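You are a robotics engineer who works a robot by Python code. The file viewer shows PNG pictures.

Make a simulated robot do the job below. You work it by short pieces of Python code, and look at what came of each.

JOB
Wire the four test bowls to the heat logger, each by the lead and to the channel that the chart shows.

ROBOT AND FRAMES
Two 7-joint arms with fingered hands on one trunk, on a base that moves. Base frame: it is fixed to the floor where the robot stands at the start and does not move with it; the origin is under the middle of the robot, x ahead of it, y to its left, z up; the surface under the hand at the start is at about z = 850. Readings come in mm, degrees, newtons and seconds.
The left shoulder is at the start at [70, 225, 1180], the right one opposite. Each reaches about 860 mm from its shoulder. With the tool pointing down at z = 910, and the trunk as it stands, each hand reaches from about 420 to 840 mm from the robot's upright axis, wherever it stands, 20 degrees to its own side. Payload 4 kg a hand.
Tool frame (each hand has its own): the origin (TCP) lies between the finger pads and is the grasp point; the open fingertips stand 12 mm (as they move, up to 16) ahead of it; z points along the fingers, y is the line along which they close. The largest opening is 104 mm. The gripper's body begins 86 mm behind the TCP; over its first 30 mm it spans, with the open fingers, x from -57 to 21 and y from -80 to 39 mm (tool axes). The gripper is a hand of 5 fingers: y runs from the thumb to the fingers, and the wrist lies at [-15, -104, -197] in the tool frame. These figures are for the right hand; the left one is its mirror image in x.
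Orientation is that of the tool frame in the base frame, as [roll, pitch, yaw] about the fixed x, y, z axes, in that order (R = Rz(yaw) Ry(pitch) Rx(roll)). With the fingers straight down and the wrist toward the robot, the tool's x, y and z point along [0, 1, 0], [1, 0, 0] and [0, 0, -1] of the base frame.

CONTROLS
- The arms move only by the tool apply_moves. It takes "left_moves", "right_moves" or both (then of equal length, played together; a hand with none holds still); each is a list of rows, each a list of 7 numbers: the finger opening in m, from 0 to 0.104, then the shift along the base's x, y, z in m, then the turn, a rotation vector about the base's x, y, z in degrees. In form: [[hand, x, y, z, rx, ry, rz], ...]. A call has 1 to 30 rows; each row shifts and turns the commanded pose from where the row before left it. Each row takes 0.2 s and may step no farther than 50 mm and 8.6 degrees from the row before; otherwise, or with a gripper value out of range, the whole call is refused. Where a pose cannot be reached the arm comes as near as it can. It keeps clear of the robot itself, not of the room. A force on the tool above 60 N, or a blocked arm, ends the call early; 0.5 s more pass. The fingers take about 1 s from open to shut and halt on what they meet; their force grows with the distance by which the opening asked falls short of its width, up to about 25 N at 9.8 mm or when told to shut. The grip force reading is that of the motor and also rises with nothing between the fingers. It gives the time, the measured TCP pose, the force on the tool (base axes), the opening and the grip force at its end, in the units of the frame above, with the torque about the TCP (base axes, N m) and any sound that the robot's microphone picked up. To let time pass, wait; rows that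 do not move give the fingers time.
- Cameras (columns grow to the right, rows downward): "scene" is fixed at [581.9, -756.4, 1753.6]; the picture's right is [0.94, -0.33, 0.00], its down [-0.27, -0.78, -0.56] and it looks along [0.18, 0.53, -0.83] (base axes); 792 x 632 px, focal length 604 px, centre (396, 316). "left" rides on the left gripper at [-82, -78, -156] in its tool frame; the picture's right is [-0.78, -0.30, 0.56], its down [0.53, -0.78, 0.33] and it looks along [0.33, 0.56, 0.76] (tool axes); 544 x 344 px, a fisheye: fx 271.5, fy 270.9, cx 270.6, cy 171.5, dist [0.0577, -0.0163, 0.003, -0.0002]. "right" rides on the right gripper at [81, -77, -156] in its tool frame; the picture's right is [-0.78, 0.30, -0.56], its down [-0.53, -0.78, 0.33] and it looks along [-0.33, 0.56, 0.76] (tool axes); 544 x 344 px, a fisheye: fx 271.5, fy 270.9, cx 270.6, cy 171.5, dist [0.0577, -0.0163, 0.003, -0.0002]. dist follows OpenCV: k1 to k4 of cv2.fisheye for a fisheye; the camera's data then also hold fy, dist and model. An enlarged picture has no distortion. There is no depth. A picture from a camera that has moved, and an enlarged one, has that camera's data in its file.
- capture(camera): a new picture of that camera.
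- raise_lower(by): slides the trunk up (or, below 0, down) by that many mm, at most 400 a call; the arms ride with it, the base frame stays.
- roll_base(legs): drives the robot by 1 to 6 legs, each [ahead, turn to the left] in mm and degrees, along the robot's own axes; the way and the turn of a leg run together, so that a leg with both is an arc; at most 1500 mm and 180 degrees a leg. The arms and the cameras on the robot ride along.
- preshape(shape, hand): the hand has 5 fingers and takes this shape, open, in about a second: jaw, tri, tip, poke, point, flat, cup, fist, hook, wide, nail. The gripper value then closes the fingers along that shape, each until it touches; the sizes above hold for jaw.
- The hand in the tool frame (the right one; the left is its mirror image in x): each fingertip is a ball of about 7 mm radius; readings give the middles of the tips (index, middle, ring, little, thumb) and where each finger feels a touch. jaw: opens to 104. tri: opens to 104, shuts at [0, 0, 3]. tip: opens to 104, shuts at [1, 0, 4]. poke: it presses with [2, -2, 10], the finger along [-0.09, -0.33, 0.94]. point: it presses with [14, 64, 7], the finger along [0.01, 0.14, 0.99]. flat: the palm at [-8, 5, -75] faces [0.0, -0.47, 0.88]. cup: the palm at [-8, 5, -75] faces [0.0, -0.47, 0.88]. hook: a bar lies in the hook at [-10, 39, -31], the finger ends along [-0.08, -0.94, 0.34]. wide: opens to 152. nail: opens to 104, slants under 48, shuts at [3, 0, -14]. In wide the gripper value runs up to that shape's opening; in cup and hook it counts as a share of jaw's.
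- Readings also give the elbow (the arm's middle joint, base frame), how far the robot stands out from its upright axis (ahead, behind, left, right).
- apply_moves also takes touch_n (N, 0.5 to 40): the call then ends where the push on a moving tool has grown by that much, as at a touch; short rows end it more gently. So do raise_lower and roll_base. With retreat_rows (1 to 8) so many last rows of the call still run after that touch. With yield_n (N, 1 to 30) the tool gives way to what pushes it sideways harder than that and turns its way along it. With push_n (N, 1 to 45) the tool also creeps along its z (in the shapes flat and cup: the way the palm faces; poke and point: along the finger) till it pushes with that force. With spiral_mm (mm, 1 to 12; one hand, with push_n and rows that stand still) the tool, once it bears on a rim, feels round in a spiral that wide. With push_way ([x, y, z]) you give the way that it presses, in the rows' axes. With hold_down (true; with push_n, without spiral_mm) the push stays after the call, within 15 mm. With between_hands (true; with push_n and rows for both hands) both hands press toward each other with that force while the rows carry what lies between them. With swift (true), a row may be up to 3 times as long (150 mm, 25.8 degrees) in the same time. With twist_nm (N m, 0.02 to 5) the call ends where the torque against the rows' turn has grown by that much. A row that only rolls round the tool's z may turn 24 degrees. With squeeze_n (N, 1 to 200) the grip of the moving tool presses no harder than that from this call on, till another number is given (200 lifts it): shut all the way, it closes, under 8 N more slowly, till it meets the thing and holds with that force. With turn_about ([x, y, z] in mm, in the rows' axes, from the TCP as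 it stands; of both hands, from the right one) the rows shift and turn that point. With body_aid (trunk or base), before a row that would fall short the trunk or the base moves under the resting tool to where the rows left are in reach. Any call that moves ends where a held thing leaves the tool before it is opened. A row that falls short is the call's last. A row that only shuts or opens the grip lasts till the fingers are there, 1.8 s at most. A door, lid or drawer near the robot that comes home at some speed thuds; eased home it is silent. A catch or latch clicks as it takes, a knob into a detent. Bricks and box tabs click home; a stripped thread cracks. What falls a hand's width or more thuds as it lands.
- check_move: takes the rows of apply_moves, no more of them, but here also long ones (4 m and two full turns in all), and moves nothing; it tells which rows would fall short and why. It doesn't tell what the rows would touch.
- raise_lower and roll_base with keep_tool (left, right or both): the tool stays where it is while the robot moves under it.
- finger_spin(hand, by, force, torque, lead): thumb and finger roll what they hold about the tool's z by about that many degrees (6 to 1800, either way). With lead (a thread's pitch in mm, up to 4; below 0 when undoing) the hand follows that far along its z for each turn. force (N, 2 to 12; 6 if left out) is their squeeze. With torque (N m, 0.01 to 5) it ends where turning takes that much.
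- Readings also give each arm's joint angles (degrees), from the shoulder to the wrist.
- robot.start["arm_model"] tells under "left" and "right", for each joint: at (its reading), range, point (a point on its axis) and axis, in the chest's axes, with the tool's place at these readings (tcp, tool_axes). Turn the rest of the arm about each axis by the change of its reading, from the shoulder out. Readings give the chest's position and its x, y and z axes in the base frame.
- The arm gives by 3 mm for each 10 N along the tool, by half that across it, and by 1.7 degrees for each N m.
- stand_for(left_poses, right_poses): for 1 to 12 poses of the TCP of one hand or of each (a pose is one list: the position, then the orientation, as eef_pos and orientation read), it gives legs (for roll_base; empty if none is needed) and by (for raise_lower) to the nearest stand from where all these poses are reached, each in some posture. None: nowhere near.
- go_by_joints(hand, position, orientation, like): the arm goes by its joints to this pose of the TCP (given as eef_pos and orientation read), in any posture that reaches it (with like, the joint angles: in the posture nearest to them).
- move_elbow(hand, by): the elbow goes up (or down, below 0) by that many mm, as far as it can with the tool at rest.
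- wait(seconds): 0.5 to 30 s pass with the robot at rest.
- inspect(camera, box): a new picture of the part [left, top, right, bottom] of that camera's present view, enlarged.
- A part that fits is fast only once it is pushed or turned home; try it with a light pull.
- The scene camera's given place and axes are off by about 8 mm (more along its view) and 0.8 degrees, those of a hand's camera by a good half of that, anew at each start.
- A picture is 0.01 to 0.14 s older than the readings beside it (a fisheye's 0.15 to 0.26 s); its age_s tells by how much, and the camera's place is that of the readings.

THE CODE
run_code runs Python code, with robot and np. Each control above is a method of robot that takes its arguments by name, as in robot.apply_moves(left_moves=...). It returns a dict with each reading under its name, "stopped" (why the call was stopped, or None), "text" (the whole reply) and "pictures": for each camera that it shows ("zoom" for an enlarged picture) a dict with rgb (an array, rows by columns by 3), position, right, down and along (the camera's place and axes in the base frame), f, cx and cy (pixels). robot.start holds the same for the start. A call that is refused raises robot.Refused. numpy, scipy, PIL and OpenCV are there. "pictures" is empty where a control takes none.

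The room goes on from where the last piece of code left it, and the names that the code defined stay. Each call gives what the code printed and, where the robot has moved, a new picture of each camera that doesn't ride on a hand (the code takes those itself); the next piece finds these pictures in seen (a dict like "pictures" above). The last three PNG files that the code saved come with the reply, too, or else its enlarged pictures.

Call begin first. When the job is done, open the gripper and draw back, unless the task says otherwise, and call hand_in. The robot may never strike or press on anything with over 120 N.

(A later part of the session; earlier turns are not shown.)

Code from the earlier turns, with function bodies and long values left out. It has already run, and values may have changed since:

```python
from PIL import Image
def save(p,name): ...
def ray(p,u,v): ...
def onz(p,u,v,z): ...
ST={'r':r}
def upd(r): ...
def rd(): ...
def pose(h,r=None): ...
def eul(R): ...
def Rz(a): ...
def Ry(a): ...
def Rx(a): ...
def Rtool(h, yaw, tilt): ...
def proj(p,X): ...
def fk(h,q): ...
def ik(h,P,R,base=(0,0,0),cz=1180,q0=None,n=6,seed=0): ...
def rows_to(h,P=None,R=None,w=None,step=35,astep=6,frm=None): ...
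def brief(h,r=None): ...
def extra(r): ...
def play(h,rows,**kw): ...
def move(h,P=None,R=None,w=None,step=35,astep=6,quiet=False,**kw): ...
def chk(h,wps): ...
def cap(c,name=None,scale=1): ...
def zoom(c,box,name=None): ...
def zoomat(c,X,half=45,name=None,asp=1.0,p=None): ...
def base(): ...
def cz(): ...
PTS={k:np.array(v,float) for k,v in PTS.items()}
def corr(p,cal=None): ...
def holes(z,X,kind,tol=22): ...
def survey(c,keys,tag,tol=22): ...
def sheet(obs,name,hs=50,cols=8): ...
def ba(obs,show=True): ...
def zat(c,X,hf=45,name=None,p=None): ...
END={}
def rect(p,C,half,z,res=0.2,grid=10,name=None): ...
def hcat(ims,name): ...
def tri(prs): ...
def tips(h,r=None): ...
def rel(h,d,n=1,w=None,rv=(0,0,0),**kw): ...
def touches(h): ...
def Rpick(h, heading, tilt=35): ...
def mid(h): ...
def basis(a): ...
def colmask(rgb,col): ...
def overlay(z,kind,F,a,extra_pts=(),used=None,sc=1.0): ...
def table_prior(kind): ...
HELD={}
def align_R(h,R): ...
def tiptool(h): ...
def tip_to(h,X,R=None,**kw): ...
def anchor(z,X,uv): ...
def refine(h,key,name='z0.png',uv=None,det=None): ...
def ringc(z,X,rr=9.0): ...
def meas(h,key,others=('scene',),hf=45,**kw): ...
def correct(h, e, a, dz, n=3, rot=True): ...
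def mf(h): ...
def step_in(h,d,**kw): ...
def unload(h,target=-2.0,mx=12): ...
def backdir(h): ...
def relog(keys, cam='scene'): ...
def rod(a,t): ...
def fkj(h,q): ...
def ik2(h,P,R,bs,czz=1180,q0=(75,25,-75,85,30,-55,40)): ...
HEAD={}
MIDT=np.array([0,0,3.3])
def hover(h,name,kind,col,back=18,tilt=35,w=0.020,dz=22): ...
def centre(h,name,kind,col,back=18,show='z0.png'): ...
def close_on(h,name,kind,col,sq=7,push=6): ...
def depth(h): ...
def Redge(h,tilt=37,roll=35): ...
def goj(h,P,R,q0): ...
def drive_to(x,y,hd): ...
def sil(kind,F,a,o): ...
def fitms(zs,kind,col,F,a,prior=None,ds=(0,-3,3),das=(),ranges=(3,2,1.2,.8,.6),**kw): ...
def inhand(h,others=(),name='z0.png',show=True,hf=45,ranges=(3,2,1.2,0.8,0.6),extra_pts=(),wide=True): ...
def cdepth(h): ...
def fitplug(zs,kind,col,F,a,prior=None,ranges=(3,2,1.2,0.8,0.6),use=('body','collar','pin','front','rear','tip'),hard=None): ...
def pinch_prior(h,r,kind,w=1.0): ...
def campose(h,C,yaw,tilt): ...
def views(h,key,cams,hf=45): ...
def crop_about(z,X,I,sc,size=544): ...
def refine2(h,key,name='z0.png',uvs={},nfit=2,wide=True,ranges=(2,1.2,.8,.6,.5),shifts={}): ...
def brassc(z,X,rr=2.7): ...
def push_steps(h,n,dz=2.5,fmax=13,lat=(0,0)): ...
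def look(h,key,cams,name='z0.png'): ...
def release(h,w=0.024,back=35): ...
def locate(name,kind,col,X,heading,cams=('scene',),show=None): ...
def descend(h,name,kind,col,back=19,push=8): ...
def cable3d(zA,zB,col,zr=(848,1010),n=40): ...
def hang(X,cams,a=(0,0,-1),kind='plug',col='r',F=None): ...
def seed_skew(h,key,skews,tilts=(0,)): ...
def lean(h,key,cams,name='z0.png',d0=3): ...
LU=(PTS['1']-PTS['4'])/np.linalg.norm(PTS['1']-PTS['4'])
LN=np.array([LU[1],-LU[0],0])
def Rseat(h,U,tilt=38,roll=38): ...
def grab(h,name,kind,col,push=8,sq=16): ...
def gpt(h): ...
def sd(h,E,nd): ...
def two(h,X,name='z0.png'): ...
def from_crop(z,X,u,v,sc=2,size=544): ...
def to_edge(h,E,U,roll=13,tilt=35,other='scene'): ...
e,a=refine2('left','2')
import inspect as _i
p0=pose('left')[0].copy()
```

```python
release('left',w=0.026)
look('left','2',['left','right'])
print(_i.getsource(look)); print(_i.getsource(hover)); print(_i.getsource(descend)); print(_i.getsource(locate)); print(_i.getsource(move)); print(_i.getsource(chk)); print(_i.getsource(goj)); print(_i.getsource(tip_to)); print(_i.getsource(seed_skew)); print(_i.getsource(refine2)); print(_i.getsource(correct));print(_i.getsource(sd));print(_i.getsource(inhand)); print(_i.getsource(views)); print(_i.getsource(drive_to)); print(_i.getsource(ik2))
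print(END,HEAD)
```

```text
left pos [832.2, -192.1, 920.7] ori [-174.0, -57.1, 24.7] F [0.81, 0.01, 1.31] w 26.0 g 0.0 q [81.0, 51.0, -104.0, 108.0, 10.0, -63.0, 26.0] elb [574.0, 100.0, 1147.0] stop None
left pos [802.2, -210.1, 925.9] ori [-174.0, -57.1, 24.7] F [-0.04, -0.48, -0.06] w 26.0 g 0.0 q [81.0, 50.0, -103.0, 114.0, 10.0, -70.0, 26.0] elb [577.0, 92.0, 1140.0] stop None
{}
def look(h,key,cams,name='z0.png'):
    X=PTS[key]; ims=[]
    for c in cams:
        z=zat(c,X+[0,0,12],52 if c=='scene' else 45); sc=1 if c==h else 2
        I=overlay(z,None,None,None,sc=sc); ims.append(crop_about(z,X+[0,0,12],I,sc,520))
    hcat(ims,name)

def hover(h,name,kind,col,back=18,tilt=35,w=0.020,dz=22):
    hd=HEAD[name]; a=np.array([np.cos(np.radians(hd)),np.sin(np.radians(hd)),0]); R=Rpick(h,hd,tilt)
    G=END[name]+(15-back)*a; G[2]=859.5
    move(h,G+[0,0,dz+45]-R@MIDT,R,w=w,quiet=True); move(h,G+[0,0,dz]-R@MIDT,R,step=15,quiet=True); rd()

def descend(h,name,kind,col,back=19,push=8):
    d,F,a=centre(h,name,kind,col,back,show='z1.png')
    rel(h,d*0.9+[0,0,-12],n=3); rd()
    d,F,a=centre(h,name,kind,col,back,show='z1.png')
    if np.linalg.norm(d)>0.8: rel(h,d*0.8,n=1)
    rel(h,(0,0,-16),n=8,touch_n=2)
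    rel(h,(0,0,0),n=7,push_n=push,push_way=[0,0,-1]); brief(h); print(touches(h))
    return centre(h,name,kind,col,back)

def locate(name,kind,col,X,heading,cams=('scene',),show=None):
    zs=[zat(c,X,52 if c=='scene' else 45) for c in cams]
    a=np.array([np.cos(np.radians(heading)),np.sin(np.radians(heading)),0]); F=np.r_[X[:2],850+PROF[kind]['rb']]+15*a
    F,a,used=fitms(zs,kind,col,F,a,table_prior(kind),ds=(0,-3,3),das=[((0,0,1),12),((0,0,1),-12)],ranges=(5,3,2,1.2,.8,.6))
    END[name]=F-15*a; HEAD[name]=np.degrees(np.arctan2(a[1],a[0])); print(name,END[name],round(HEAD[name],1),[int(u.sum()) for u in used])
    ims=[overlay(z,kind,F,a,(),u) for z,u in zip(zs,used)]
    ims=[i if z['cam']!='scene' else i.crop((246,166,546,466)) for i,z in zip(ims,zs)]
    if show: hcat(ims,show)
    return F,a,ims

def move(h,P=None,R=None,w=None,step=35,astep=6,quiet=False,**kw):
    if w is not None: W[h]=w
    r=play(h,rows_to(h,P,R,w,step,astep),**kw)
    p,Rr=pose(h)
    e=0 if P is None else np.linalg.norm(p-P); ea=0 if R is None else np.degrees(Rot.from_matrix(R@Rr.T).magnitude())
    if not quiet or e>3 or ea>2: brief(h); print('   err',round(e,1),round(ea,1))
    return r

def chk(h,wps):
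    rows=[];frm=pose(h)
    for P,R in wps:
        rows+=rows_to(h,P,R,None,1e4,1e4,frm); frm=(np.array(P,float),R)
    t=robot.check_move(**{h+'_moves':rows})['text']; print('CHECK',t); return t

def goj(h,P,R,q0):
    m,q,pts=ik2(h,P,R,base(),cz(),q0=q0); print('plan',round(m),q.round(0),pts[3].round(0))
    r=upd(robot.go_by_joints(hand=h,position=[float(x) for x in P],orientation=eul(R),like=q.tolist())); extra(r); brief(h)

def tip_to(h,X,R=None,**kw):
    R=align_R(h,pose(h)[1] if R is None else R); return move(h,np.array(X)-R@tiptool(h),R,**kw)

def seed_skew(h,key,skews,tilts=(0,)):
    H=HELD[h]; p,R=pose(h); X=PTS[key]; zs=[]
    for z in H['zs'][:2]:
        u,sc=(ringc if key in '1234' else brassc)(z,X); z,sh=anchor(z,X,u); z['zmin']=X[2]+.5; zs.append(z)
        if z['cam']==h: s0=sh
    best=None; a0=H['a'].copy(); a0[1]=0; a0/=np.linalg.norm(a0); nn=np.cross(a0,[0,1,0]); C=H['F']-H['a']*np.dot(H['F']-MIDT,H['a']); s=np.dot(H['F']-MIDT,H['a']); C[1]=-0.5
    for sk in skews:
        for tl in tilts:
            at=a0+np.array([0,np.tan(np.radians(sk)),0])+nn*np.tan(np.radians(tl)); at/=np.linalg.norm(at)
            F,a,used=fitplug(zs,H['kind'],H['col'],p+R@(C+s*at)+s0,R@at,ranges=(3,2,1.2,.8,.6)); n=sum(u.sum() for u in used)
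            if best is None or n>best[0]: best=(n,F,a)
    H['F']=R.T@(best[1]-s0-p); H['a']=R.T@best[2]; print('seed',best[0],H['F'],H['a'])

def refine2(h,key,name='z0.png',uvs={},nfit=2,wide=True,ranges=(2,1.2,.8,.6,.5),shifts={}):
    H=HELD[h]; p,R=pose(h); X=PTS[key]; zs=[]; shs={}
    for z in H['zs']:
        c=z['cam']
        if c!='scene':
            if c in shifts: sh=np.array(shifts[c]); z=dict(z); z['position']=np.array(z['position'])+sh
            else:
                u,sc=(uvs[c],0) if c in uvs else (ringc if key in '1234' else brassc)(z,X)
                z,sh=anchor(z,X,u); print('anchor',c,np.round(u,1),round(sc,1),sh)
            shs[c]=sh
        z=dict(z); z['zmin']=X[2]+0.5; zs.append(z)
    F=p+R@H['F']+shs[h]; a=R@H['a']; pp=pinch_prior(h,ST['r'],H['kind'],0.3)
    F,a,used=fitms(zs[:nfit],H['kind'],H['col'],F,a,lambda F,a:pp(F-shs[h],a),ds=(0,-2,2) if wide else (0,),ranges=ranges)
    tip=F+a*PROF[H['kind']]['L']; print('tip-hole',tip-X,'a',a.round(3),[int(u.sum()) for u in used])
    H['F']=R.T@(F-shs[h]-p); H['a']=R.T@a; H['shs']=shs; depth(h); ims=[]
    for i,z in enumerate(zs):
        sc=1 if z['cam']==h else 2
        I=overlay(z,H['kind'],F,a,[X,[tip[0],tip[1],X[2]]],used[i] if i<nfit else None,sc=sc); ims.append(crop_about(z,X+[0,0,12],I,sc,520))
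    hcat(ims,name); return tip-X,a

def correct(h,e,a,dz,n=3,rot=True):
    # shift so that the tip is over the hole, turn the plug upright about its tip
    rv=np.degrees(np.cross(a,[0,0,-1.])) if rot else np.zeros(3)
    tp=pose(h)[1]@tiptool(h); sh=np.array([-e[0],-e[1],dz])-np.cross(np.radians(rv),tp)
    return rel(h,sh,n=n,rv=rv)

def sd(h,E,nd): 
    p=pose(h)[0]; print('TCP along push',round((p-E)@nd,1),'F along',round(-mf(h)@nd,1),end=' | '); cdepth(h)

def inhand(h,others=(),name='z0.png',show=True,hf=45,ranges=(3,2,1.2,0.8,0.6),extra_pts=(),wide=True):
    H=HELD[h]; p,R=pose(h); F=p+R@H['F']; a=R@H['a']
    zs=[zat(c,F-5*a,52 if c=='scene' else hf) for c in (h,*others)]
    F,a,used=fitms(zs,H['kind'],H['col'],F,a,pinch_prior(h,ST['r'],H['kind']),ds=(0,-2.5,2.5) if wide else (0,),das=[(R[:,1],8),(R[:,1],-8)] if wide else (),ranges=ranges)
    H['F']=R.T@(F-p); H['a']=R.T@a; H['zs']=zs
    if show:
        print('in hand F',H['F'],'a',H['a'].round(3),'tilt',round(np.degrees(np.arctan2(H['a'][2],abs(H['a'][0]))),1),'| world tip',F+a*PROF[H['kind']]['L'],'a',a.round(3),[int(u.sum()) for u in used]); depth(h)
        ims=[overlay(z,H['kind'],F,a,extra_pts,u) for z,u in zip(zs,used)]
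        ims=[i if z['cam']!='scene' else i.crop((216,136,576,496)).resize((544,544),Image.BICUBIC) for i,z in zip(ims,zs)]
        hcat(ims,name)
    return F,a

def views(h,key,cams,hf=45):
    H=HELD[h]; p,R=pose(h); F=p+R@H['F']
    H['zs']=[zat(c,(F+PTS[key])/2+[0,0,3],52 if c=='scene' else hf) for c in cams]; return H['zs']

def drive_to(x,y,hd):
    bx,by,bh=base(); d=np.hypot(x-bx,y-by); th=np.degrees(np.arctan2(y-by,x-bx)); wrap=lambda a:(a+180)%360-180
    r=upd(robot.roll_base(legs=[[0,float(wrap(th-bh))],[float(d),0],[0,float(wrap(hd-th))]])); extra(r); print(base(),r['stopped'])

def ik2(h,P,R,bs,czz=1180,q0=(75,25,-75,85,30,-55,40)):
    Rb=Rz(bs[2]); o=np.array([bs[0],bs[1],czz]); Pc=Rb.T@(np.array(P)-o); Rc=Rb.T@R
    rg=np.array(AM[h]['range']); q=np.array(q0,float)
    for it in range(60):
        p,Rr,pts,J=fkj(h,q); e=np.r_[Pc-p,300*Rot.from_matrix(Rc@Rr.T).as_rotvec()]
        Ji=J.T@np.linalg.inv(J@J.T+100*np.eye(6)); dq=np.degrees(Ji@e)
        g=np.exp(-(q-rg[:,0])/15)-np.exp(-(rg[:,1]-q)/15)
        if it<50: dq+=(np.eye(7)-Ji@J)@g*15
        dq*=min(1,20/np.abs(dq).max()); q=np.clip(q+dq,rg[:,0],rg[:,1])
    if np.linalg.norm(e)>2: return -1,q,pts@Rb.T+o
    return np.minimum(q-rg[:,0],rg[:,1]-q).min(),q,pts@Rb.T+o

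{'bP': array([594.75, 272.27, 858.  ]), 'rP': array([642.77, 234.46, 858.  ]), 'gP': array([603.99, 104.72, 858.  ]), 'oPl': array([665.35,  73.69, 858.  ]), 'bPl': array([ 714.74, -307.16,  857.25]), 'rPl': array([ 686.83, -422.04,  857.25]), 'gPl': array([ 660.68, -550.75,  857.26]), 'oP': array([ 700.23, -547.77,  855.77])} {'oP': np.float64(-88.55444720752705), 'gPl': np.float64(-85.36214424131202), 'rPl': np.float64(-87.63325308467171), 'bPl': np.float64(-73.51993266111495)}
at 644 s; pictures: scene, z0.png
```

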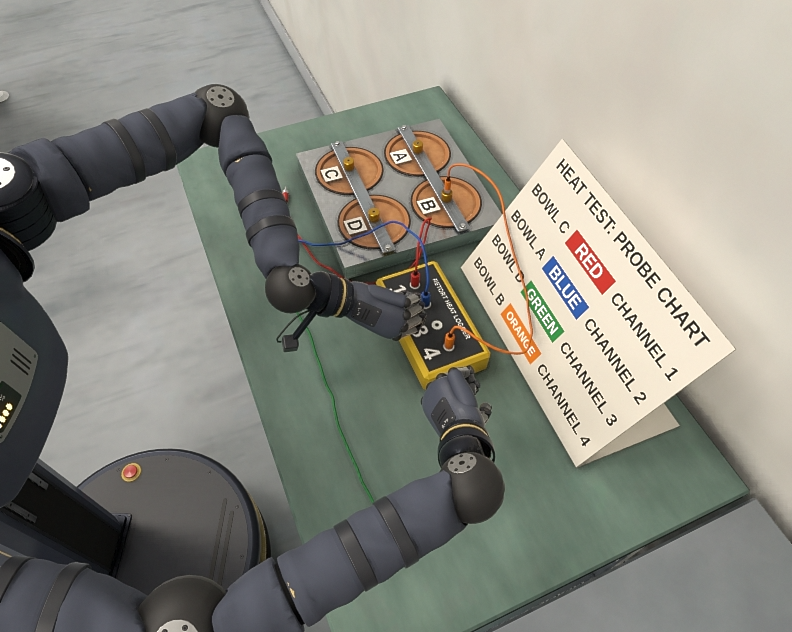

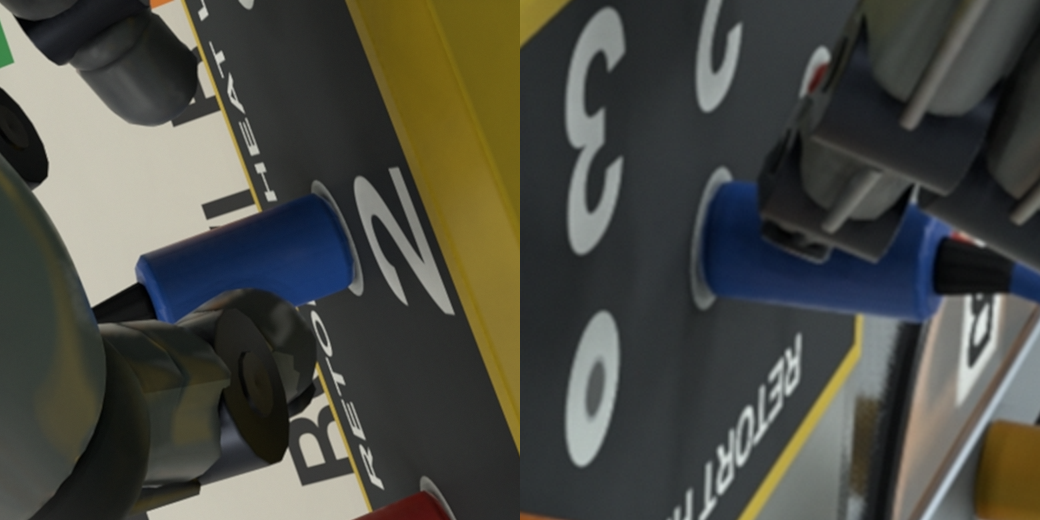

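```python
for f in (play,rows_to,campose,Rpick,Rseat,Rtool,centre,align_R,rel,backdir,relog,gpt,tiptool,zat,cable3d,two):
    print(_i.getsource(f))
print(base(),cz()); brief('left'); brief('right')
R=Rpick('left',HEAD['gPl'],35)
for dz in (0,70):
    m,q,pts=ik2('left',END['gPl']+[0,0,dz],R,base(),cz()); print(m,q.round(0),pts[3].round(0))
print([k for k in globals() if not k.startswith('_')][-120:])
```

```text
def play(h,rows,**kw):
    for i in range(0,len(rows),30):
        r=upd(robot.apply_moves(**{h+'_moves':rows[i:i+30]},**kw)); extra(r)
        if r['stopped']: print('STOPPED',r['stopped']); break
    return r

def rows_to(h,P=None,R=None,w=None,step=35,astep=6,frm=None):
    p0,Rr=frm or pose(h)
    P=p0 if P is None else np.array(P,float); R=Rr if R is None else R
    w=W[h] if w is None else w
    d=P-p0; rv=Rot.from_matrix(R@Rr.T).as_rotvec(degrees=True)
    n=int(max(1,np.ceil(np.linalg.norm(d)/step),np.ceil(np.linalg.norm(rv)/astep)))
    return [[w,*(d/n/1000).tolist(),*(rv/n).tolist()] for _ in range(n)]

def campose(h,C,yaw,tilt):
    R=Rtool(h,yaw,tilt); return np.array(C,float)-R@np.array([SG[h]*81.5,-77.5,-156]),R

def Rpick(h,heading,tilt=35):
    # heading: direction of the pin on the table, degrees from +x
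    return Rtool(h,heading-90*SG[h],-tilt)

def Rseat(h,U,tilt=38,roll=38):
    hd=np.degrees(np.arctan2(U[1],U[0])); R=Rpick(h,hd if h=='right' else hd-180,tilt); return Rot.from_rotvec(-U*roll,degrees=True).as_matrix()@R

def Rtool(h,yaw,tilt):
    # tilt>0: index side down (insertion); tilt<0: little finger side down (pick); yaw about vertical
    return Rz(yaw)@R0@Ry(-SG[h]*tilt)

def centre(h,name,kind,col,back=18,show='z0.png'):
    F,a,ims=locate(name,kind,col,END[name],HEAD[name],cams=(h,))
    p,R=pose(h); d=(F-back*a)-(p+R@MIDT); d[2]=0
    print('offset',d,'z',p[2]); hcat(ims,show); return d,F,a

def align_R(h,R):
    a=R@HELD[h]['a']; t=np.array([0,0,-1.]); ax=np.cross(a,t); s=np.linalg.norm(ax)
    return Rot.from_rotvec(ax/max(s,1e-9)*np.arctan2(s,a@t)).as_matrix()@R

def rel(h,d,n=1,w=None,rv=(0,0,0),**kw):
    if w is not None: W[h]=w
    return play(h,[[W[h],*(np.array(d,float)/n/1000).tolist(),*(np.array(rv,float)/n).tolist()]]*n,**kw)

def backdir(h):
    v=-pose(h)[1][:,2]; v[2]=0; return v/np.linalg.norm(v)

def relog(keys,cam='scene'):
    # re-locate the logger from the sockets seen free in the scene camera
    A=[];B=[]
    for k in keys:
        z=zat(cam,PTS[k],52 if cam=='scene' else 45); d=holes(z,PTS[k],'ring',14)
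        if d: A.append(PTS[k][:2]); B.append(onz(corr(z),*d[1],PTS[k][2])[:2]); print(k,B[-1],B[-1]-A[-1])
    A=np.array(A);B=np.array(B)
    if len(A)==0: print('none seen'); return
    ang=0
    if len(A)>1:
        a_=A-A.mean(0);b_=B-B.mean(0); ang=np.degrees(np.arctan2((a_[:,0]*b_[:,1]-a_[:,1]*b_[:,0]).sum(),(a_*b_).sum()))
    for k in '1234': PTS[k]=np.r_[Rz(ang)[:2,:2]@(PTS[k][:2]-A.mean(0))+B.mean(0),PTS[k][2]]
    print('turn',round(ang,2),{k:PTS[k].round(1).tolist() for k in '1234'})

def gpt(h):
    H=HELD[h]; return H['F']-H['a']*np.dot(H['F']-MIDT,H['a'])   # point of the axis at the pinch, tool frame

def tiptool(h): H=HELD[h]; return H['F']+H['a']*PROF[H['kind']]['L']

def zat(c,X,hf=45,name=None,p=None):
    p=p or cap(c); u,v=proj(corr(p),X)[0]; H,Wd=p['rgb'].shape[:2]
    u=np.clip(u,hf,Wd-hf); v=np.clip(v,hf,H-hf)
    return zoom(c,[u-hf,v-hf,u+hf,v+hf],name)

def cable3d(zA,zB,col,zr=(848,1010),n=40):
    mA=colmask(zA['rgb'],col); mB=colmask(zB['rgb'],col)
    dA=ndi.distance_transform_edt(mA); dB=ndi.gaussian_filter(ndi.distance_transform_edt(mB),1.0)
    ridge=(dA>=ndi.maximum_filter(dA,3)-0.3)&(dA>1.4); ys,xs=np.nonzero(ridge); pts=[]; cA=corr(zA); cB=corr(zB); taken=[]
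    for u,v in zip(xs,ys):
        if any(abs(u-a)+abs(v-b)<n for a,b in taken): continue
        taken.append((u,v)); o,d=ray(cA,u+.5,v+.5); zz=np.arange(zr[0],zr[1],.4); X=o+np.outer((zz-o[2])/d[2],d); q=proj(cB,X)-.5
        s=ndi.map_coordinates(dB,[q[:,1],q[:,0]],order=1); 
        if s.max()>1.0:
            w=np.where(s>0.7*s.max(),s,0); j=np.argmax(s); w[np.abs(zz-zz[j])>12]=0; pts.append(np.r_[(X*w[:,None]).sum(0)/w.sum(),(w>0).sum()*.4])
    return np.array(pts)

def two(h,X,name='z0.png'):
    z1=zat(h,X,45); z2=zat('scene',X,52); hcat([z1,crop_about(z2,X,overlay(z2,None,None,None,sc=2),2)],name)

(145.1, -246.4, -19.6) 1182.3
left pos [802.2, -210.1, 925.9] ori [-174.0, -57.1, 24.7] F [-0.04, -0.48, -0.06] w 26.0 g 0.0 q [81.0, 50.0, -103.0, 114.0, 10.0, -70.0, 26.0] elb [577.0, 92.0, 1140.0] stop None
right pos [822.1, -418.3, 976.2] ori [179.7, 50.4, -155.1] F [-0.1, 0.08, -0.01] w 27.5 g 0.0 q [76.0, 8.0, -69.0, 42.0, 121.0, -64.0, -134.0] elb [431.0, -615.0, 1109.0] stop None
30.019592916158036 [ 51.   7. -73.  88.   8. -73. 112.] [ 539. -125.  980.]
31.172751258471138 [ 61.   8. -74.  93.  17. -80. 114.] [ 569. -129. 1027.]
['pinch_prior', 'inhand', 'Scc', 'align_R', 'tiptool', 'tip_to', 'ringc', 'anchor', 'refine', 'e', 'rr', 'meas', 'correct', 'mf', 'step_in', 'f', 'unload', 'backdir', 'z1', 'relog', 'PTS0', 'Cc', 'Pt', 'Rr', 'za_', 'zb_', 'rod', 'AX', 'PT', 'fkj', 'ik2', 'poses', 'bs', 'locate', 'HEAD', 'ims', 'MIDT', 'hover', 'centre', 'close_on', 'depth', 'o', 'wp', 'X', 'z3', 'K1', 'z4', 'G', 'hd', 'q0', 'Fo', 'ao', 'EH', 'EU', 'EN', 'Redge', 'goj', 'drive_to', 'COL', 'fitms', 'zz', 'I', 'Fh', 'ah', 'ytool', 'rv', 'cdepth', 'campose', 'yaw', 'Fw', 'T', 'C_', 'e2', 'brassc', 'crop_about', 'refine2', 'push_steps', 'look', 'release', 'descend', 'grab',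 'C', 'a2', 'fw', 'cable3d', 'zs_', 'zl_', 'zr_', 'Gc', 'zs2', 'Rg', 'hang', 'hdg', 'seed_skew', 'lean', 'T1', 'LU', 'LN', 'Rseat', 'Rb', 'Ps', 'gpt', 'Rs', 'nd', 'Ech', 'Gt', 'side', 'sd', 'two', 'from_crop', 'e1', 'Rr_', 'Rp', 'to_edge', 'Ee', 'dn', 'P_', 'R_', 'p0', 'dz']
at 644 s; pictures: none, as the robot has not moved
```

```python
p,R=pose('right')
P1=p+[10,-70,40]; P2=np.array([640,-780,1060]); R2=Rtool('right',60,40)
chk('right',[(P1,R),(P2,R2)])
pl,Rl=pose('left')
R=Rpick('left',HEAD['gPl'],35)
chk('left',[(pl+[-50,-30,40],Rl),(np.array([700,-400,1000]),Rtool('left',-30,10)),(END['gPl']+[0,0,70],R)])
```

```text
CHECK every row is in reach
right fingertips at the last pose, as now bent (base frame): [[651.0, -763.0, 1057.0], [617.0, -771.0, 1102.0], [622.0, -777.0, 1119.0], [625.0, -780.0, 1131.0], [630.0, -799.0, 1058.0]]
CHECK every row is in reach
left fingertips at the last pose, as now bent (base frame): [[683.0, -551.0, 923.0], [655.0, -517.0, 960.0], [650.0, -499.0, 957.0], [648.0, -487.0, 956.0], [641.0, -554.0, 924.0]]
at 644 s; pictures: scene
```

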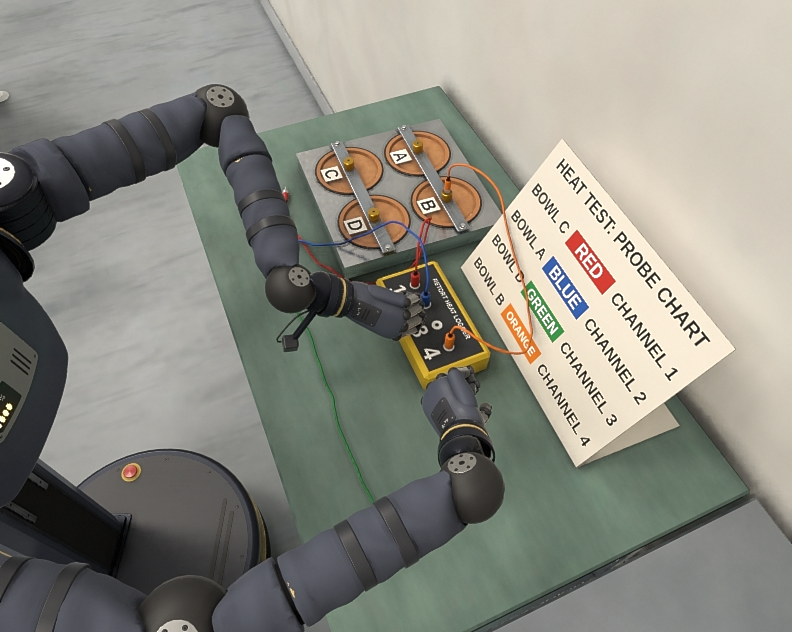

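```python
move('right',P1,pose('right')[1],quiet=True); move('right',P2,R2)
move('left',pl+[-50,-30,40],Rl,quiet=True); move('left',np.array([700,-400,1000]),Rtool('left',-30,10)); rd()
F,a,ims=locate('gPl','plug','g',END['gPl'],HEAD['gPl'],cams=('scene',),show='z0.png')
relog('3')
```

```text
right pos [830.6, -487.5, 1018.9] ori [179.7, 50.4, -155.1] F [0.2, -0.3, 0.5] w 27.5 g 0.1 q [82.0, 6.0, -65.0, 26.0, 122.0, -77.0, -142.0] elb [438.0, -610.0, 1144.0] stop None
   err 3.2 0.0
right pos [642.1, -780.6, 1057.3] ori [-179.6, 39.6, 150.2] F [0.0, -0.7, 0.6] w 27.5 g 0.1 q [80.0, 65.0, -70.0, 88.0, 102.0, -51.0, -76.0] elb [185.0, -808.0, 1166.0] stop None
   err 3.5 0.5
left pos [701.2, -400.1, 998.1] ori [-179.8, -10.0, 59.9] F [-0.1, 0.3, 0.4] w 26.0 g 0.0 q [80.0, 22.0, -75.0, 101.0, 45.0, -94.0, 57.0] elb [611.0, -62.0, 1129.0] stop None
   err 2.2 0.2
gPl [ 658.92 -550.83  857.27] -84.9 [51]
3 [ 838.77 -239.74] [0.01 0.01]
turn 0 {'1': [831.7, -148.0, 899.6], '2': [835.2, -193.8, 899.6], '3': [838.8, -239.7, 899.6], '4': [842.3, -285.6, 899.6]}
at 652 s; pictures: scene, z0.png
```

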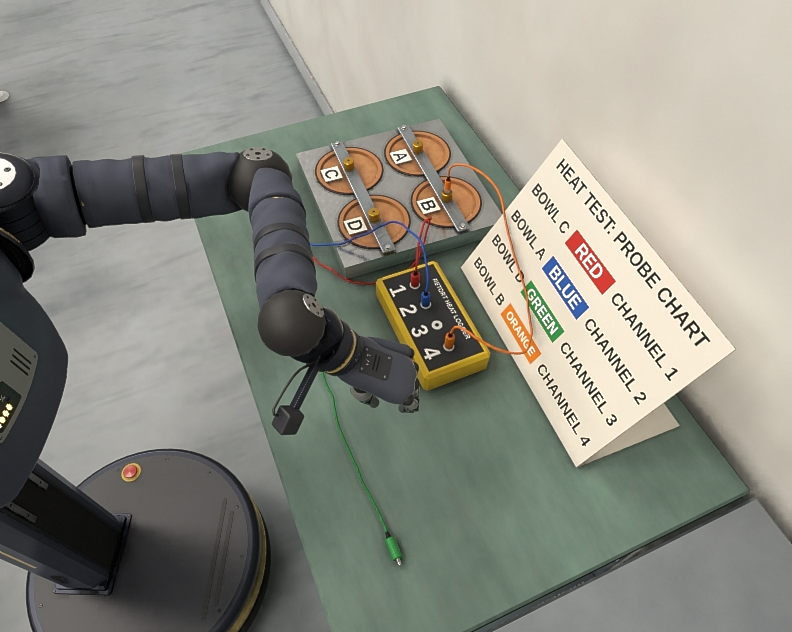

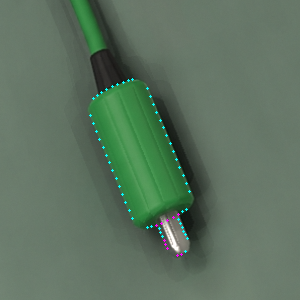

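```python
hover('left','gPl','plug','g',back=19,w=0.025)
d,F,a=descend('left','gPl','plug','g',back=19)
```

```text
gPl [ 661.32 -552.61  857.26] -85.1 [37]
offset [ 1.81 -2.63  0.  ] z 884.9
gPl [ 659.82 -551.    857.25] -85.2 [42]
offset [-1.89  1.58  0.  ] z 872.1
  >> stopped in row 7 (left hand): the force on the tool changed by as much as was asked; the commanded pose now lies on the row's line, as far along as the tool got
STOPPED stopped in row 7 (left hand): the force on the tool changed by as much as was asked; the commanded pose now lies on the row's line, as far along as the tool got
left pos [660.3, -546.7, 862.4] ori [179.9, 35.6, 94.9] F [-0.48, 1.2, 7.1] w 24.4 g 0.0 q [54.0, 8.0, -75.0, 90.0, 10.0, -73.0, 115.0] elb [550.0, -117.0, 987.0] stop None
{'left_touch': [[5.8, 20.4, 11.1], None, None, None, [5.1, -22.0, 10.9]]}
gPl [ 660.85 -551.73  857.34] -84.7 [52]
offset [0.01 0.86 0.  ] z 862.4
at 661 s; pictures: scene, z1.png, z0.png
```

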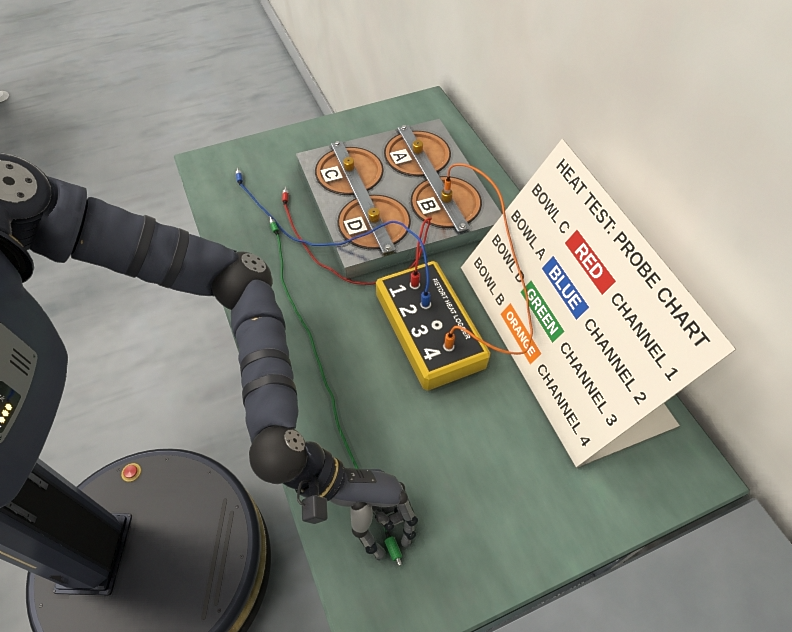

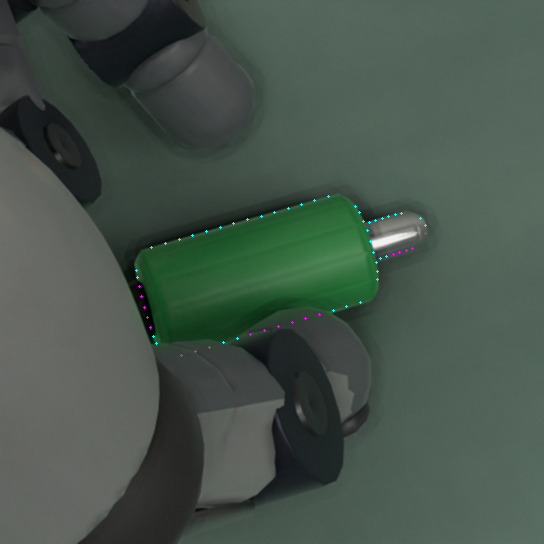

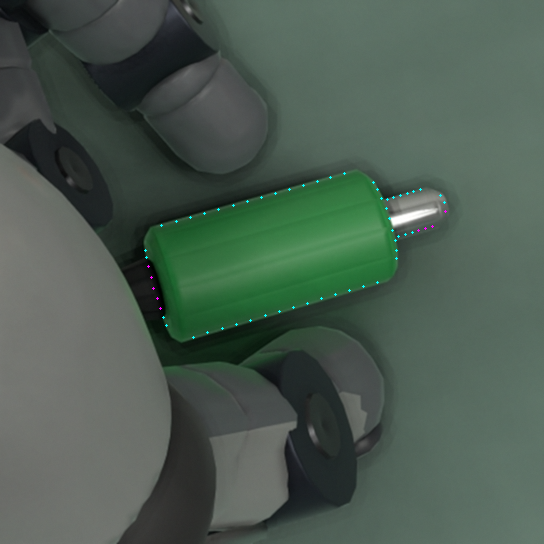

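```python
print(LU,LN)
grab('left','gPl','plug','g')
rel('left',(0,0,35),n=3); cdepth('left')
Ee=PTS['3']-LN*56.5+LU*(-20); Ee[2]=899.6
if ST['r'].get('left_touch'):
    N=to_edge('left',Ee,LU)
```

```text
[-0.08  1.   -0.  ] [1.   0.08 0.  ]
left pos [658.9, -547.3, 862.5] ori [179.8, 35.6, 94.9] F [-0.08, 0.3, 7.09] w 7.9 g 16.0 q [54.0, 8.0, -75.0, 90.0, 9.0, -73.0, 115.0] elb [548.0, -118.0, 989.0] stop None
gPl [ 658.23 -552.32  857.22] -86.7 [36]
depth of axis beyond TCP 5.28 grip from front 18.0
contacts [[-0.1, 5.2, 6.0], None, None, None, [-0.7, -8.8, 4.4]] [4.8, 3.2] g 16.0 w 7.9
contacts [[0.1, 5.7, 4.5], None, None, None, [-0.7, -8.3, 4.3]] [3.7, 3.1] g 7.5 w 8.6
contacts [[-0.1, 6.0, 5.6], None, None, None, [-1.3, -8.3, 3.9]] [4.5, 2.4] g 7.4 w 8.6
contacts [[-0.2, 5.3, 5.2], None, None, None, [-0.9, -8.5, 3.4]] [4.1, 2.2] g 7.0 w 9.1
by pose: in -1.7 above 5.6
in hand F [-12.91  -1.45  13.26] a [-0.87 -0.01  0.5 ] tilt 29.8 | world tip [ 783.03 -288.93  914.88] a [ 0.04 -1.    0.08] [45, 27]
depth of axis beyond TCP 5.1 grip from front 16.2
by fit: in -1.9 above 5.9
at 673 s; pictures: scene, z0.png
```

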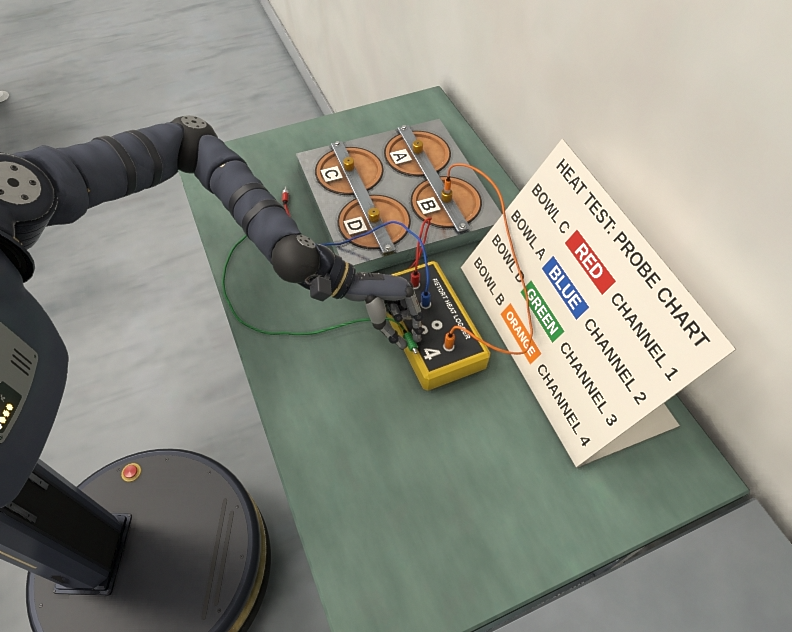

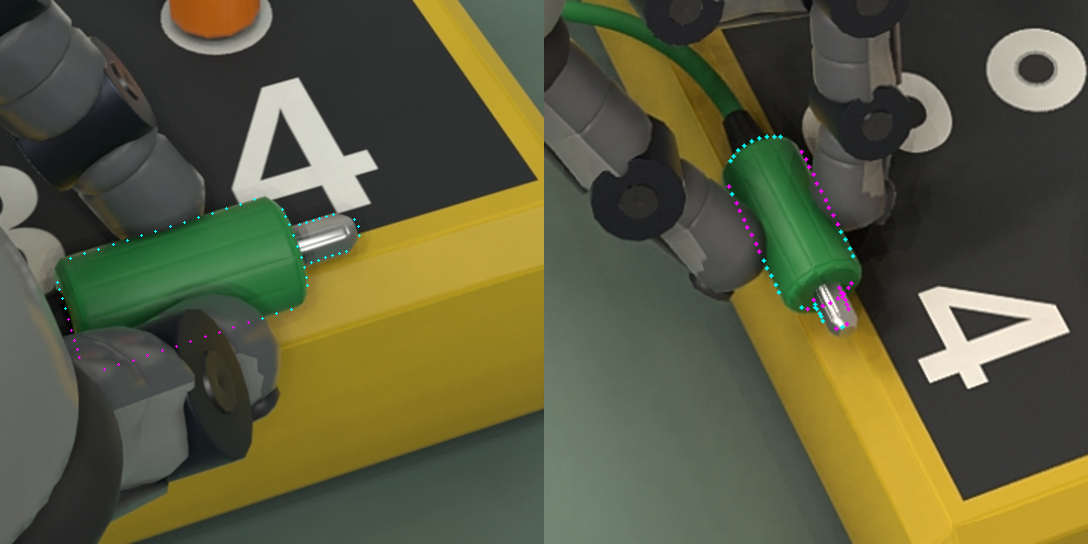

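```python
rel('left',N*1.9+[0,0,-2],n=2)
rel('left',(0,0,-7),n=7,touch_n=1.2); dn=np.array([0,0,-1.]); sd('left',Ee,dn)
r=rel('left',(0,0,0),n=3,squeeze_n=2); sd('left',Ee,dn)
for i in range(4):
    step_in('left',(0,0,-1.3)); sd('left',Ee,dn)
    if mf('left')[2]>4.2: break
F,a=inhand('left',['scene'])
```

```text
>> stopped in row 6 (left hand): the force on the tool changed by as much as was asked; the commanded pose now lies on the row's line, as far along as the tool got
STOPPED stopped in row 6 (left hand): the force on the tool changed by as much as was asked; the commanded pose now lies on the row's line, as far along as the tool got
TCP along push -13.5 F along 0.9 | contacts [[-0.1, 6.7, 4.6], None, None, None, [-1.3, -9.0, 4.1]] [3.9, 2.9] g 7.4 w 9.1
TCP along push -13.9 F along 1.2 | contacts [[0.3, 6.1, 6.7], None, None, None, [-0.7, -9.1, 4.2]] [6.0, 3.3] g 3.4 w 7.6
z [ 784.9 -261.2  912.7] F [ 0.23 -0.34  3.04] w 8.6 g 1.6
TCP along push -13.1 F along 3.0 | contacts [[0.4, 6.2, 5.7], None, None, None, [-0.6, -7.3, 3.6]] [5.1, 2.8] g 1.6 w 8.6
z [ 784.8 -261.   912.6] F [0.64 0.14 4.68] w 8.1 g 1.7
TCP along push -13.0 F along 4.7 | contacts [[-1.1, 5.8, 5.3], None, None, None, [-0.9, -8.4, 4.2]] [4.1, 3.2] g 1.7 w 8.1
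in hand F [-13.92  -2.27  14.22] a [-0.84  0.    0.55] tilt 33.0 | world tip [ 785.53 -289.78  908.88] a [ 0.07 -1.    0.04] [41, 38]
depth of axis beyond TCP 4.35 grip from front 17.6
at 679 s; pictures: scene, z0.png
```

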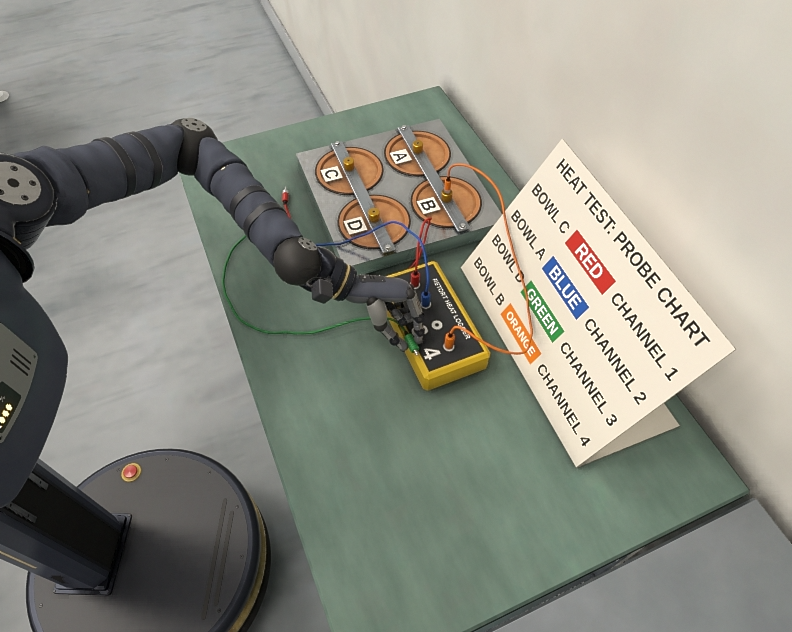

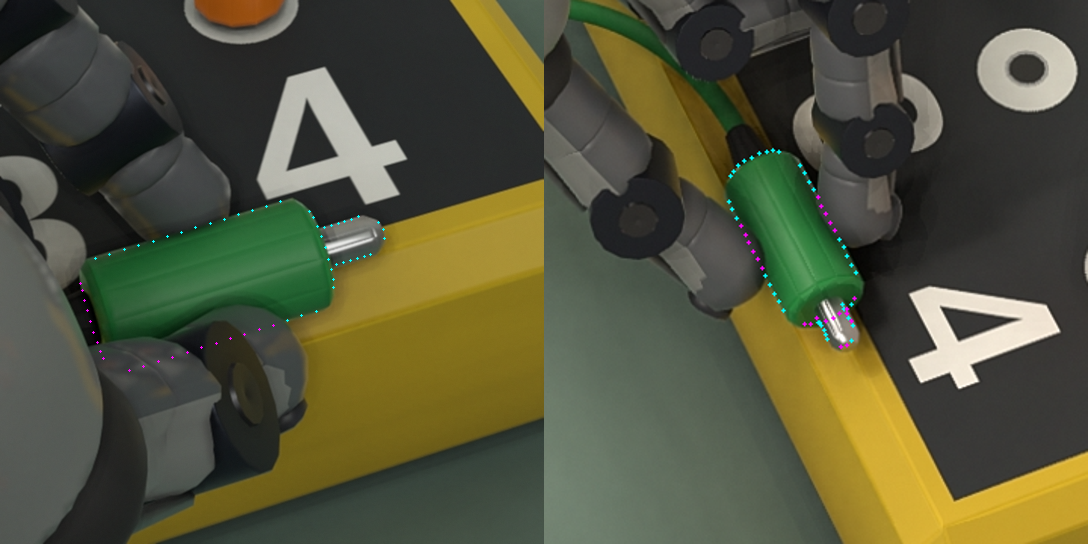

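```python
rel('left',(0,0,0),n=3,w=0.015); print(mf('left')); sd('left',Ee,dn)
for i in range(4):
    if mf('left')[2]>2.6: break
    step_in('left',(0,0,-1.3)); sd('left',Ee,dn)
F,a=inhand('left',['scene'])
```

```text
[ 0.09 -0.03  0.66]
TCP along push -13.5 F along 0.7 | contacts None [] g 0.0 w 12.3
z [ 785.2 -261.2  907. ] F [-0.05 -0.01  0.57] w 15.6 g 0.0
TCP along push -7.4 F along 0.6 | contacts [[5.2, 16.5, 9.9], None, None, None, None] [11.1] g 0.0 w 15.6
z [ 785.  -260.7  907.2] F [-0.74  0.68  3.88] w 12.2 g 0.1
TCP along push -7.6 F along 3.9 | contacts [[4.7, 15.6, 12.1], None, None, None, None] [12.7] g 0.1 w 12.2
in hand F [-16.53   6.14  12.9 ] a [-0.47  0.4   0.78] tilt 58.8 | world tip [ 797.72 -288.48  905.16] a [ 0.54 -0.8  -0.27] [13, 45]
depth of axis beyond TCP -7.46 grip from front 17.8
at 683 s; pictures: scene, z0.png
```

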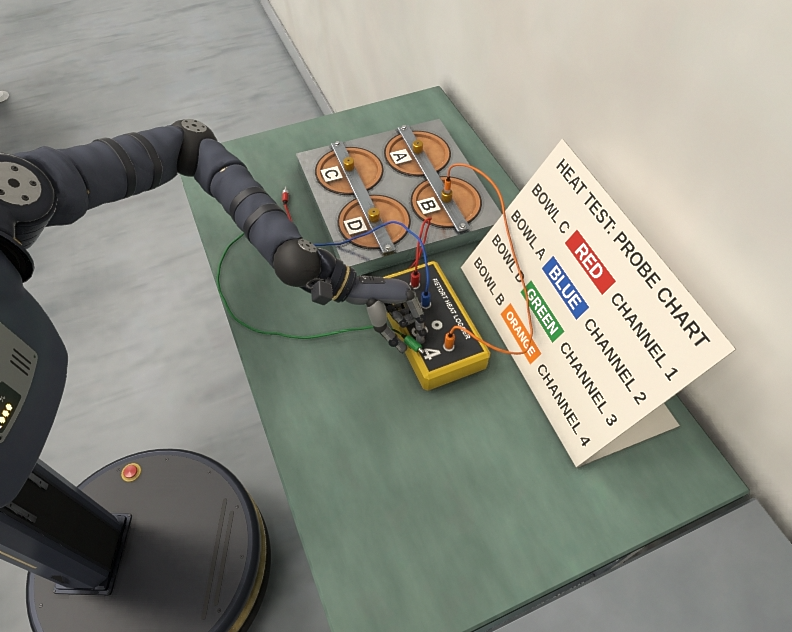

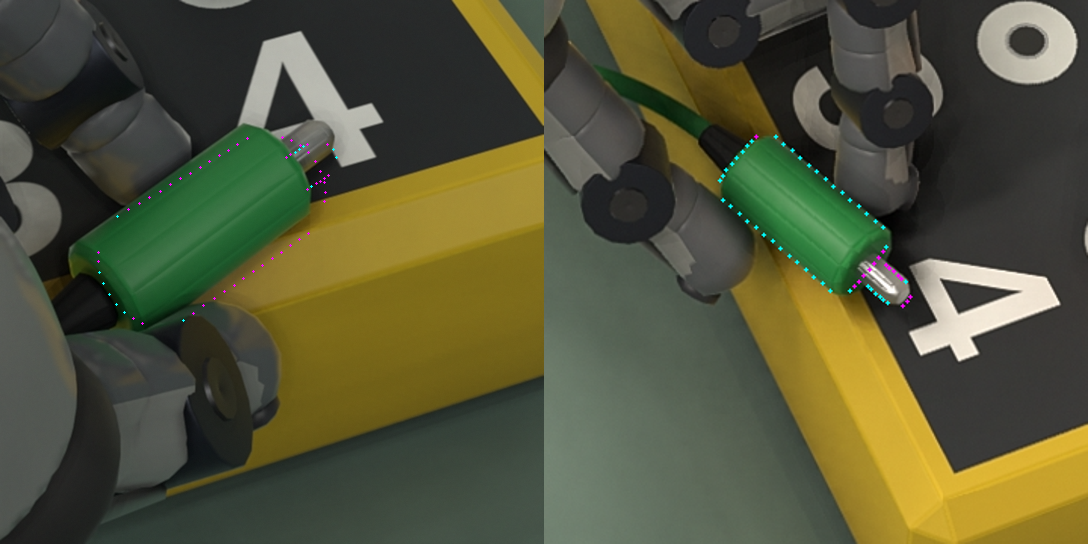

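```python
r=rel('left',(0,0,0),n=4,w=0.0,squeeze_n=7); print(mf('left')); 
HELD['left']['F']=np.array([-16.5,-1,11.5]); HELD['left']['a']=np.array([-0.82,0,0.57])
sd('left',Ee,dn)
F,a=inhand('left',['scene'])
```

```text
[0.85 0.51 4.26]
TCP along push -8.4 F along 4.3 | contacts [[1.1, 9.7, 7.3], None, None, None, [0.8, -6.6, 1.0]] [6.6, 1.3] g 7.7 w 8.9
in hand F [-24.55   0.18   0.78] a [-0.97 -0.01  0.25] tilt 14.4 | world tip [ 782.37 -290.47  924.25] a [-0.02 -0.94  0.34] [30, 24]
depth of axis beyond TCP -5.37 grip from front 23.1
at 684 s; pictures: scene, z0.png
```

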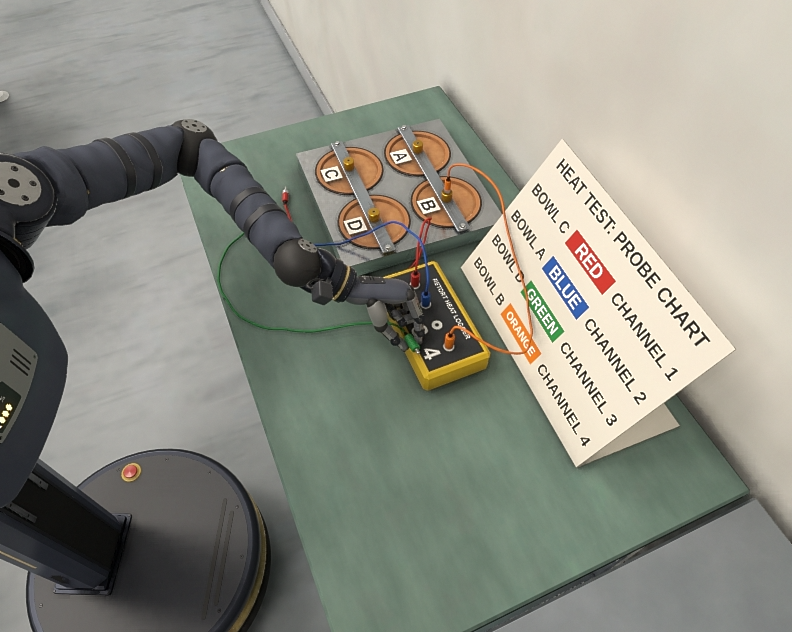

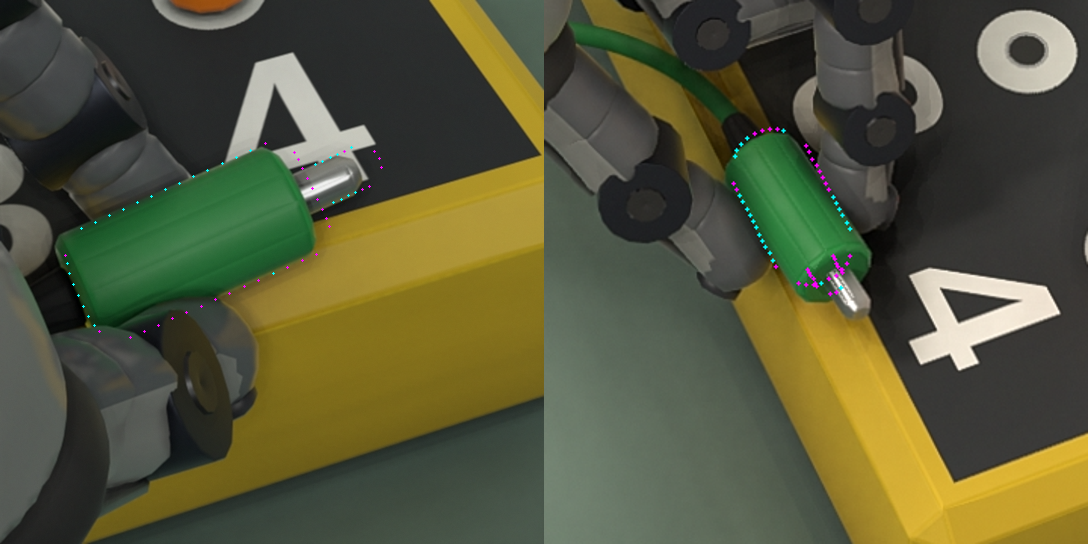

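```python
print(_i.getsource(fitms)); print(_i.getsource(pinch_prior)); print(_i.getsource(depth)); print(MIDT)
def refit(h,others=('scene',),deps=(-3,0,3),grips=(17,21),tilts=(28,36),skews=(-10,0,10),name='z0.png',zs=None):
    H=HELD[h]; p,R=pose(h); sg=-1 if h=='left' else 1
    zs=zs or [zat(c,p+R@np.array([sg*10,0,8.]),52 if c=='scene' else 45) for c in (h,*others)]
    best=None
    for tl in tilts:
        a0=np.array([sg*np.cos(np.radians(tl)),0,np.sin(np.radians(tl))]); n=np.array([-sg*a0[2],0,abs(a0[0])])
        for sk in skews:
            at=a0+[0,np.tan(np.radians(sk)),0]; at/=np.linalg.norm(at)
            for dp in deps:
                for g in grips:
                    F0=n*dp+at*g
                    F,a,used=fitplug(zs,H['kind'],H['col'],p+R@F0,R@at,pinch_prior(h,ST['r'],H['kind'],0.3),ranges=(2.5,1.2,.7)); k=sum(u.sum() for u in used)
                    if best is None or k>best[0]: best=(k,F,a,used)
    k,F,a,used=best; H['F']=R.T@(F-p); H['a']=R.T@a; H['zs']=zs
    print('F',H['F'],'a',H['a'].round(3),'tilt',round(np.degrees(np.arctan2(H['a'][2],abs(H['a'][0]))),1),'| world F',F,'a',a.round(3),[int(u.sum()) for u in used]); depth(h)
    ims=[overlay(z,H['kind'],F,a,(),u) for z,u in zip(zs,used)]
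    ims=[i if z['cam']!='scene' else i.crop((216,136,576,496)).resize((544,544),Image.BICUBIC) for i,z in zip(ims,zs)]
    hcat(ims,name); return F,a
F,a=refit('left',zs=HELD['left']['zs'])
```

```text
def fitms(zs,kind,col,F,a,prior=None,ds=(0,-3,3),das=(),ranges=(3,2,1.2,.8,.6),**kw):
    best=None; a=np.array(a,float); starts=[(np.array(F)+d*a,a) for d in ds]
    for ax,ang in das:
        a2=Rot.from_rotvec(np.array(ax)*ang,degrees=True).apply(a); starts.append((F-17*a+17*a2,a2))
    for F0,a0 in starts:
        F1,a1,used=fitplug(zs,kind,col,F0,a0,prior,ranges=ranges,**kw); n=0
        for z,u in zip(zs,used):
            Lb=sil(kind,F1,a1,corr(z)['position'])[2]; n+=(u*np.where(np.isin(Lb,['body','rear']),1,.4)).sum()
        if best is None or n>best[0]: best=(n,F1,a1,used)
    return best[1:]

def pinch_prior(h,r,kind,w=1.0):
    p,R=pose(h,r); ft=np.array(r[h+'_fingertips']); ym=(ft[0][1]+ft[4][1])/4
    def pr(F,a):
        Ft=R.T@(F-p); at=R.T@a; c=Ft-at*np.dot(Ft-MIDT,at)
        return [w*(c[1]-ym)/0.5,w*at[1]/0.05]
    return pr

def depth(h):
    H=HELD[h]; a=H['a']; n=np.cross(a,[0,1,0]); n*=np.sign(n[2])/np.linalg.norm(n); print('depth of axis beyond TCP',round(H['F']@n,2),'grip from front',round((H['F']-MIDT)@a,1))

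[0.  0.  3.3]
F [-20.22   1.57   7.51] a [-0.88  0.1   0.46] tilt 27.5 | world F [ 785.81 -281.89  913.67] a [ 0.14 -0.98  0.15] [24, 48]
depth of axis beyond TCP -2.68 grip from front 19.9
at 684 s; pictures: z0.png
```

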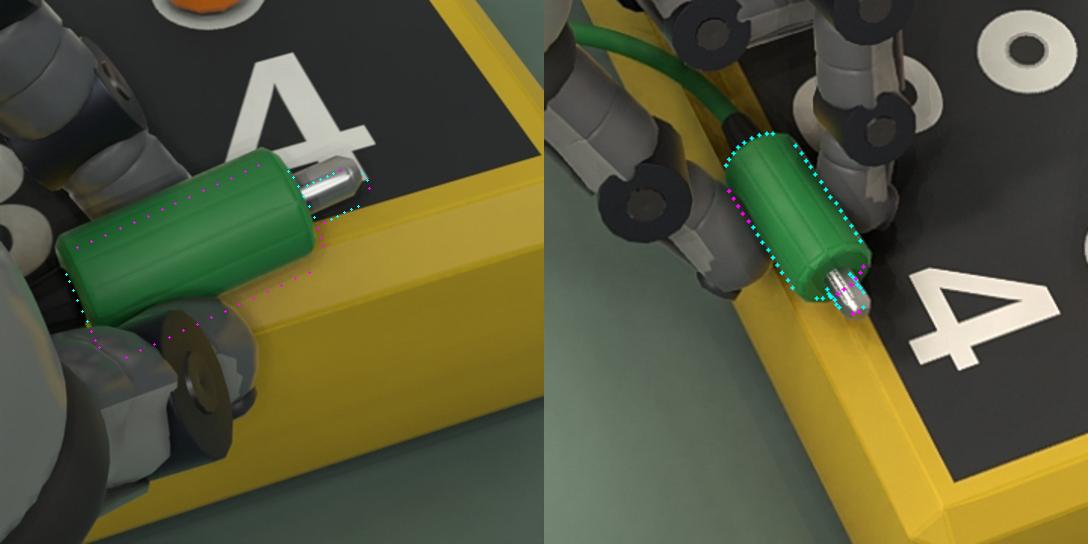

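```python
rel('left',(0,0,7),n=3); rd(); cdepth('left'); print(mf('left')); print(ST['r']['left_fingertips'])
F,a=refit('left',deps=(-5,-2,1))
```

```text
contacts [[-2.4, 5.4, 3.1], None, None, None, [-0.6, -7.1, 1.8]] [1.6, 1.3] g 3.0 w 7.7
[ 0.04 -0.29 -0.35]
[[-1.5, 11.2, 5.5], [8.3, -3.1, -53.7], [24.7, -6.3, -62.2], [36.3, -7.0, -67.0], [-1.1, -12.4, 3.0]]
F [-20.86   0.58   6.7 ] a [-0.89  0.1   0.44] tilt 26.2 | world F [ 786.14 -282.54  919.02] a [ 0.14 -0.97  0.17] [22, 47]
depth of axis beyond TCP -3.21 grip from front 20.2
at 686 s; pictures: scene, z0.png
```

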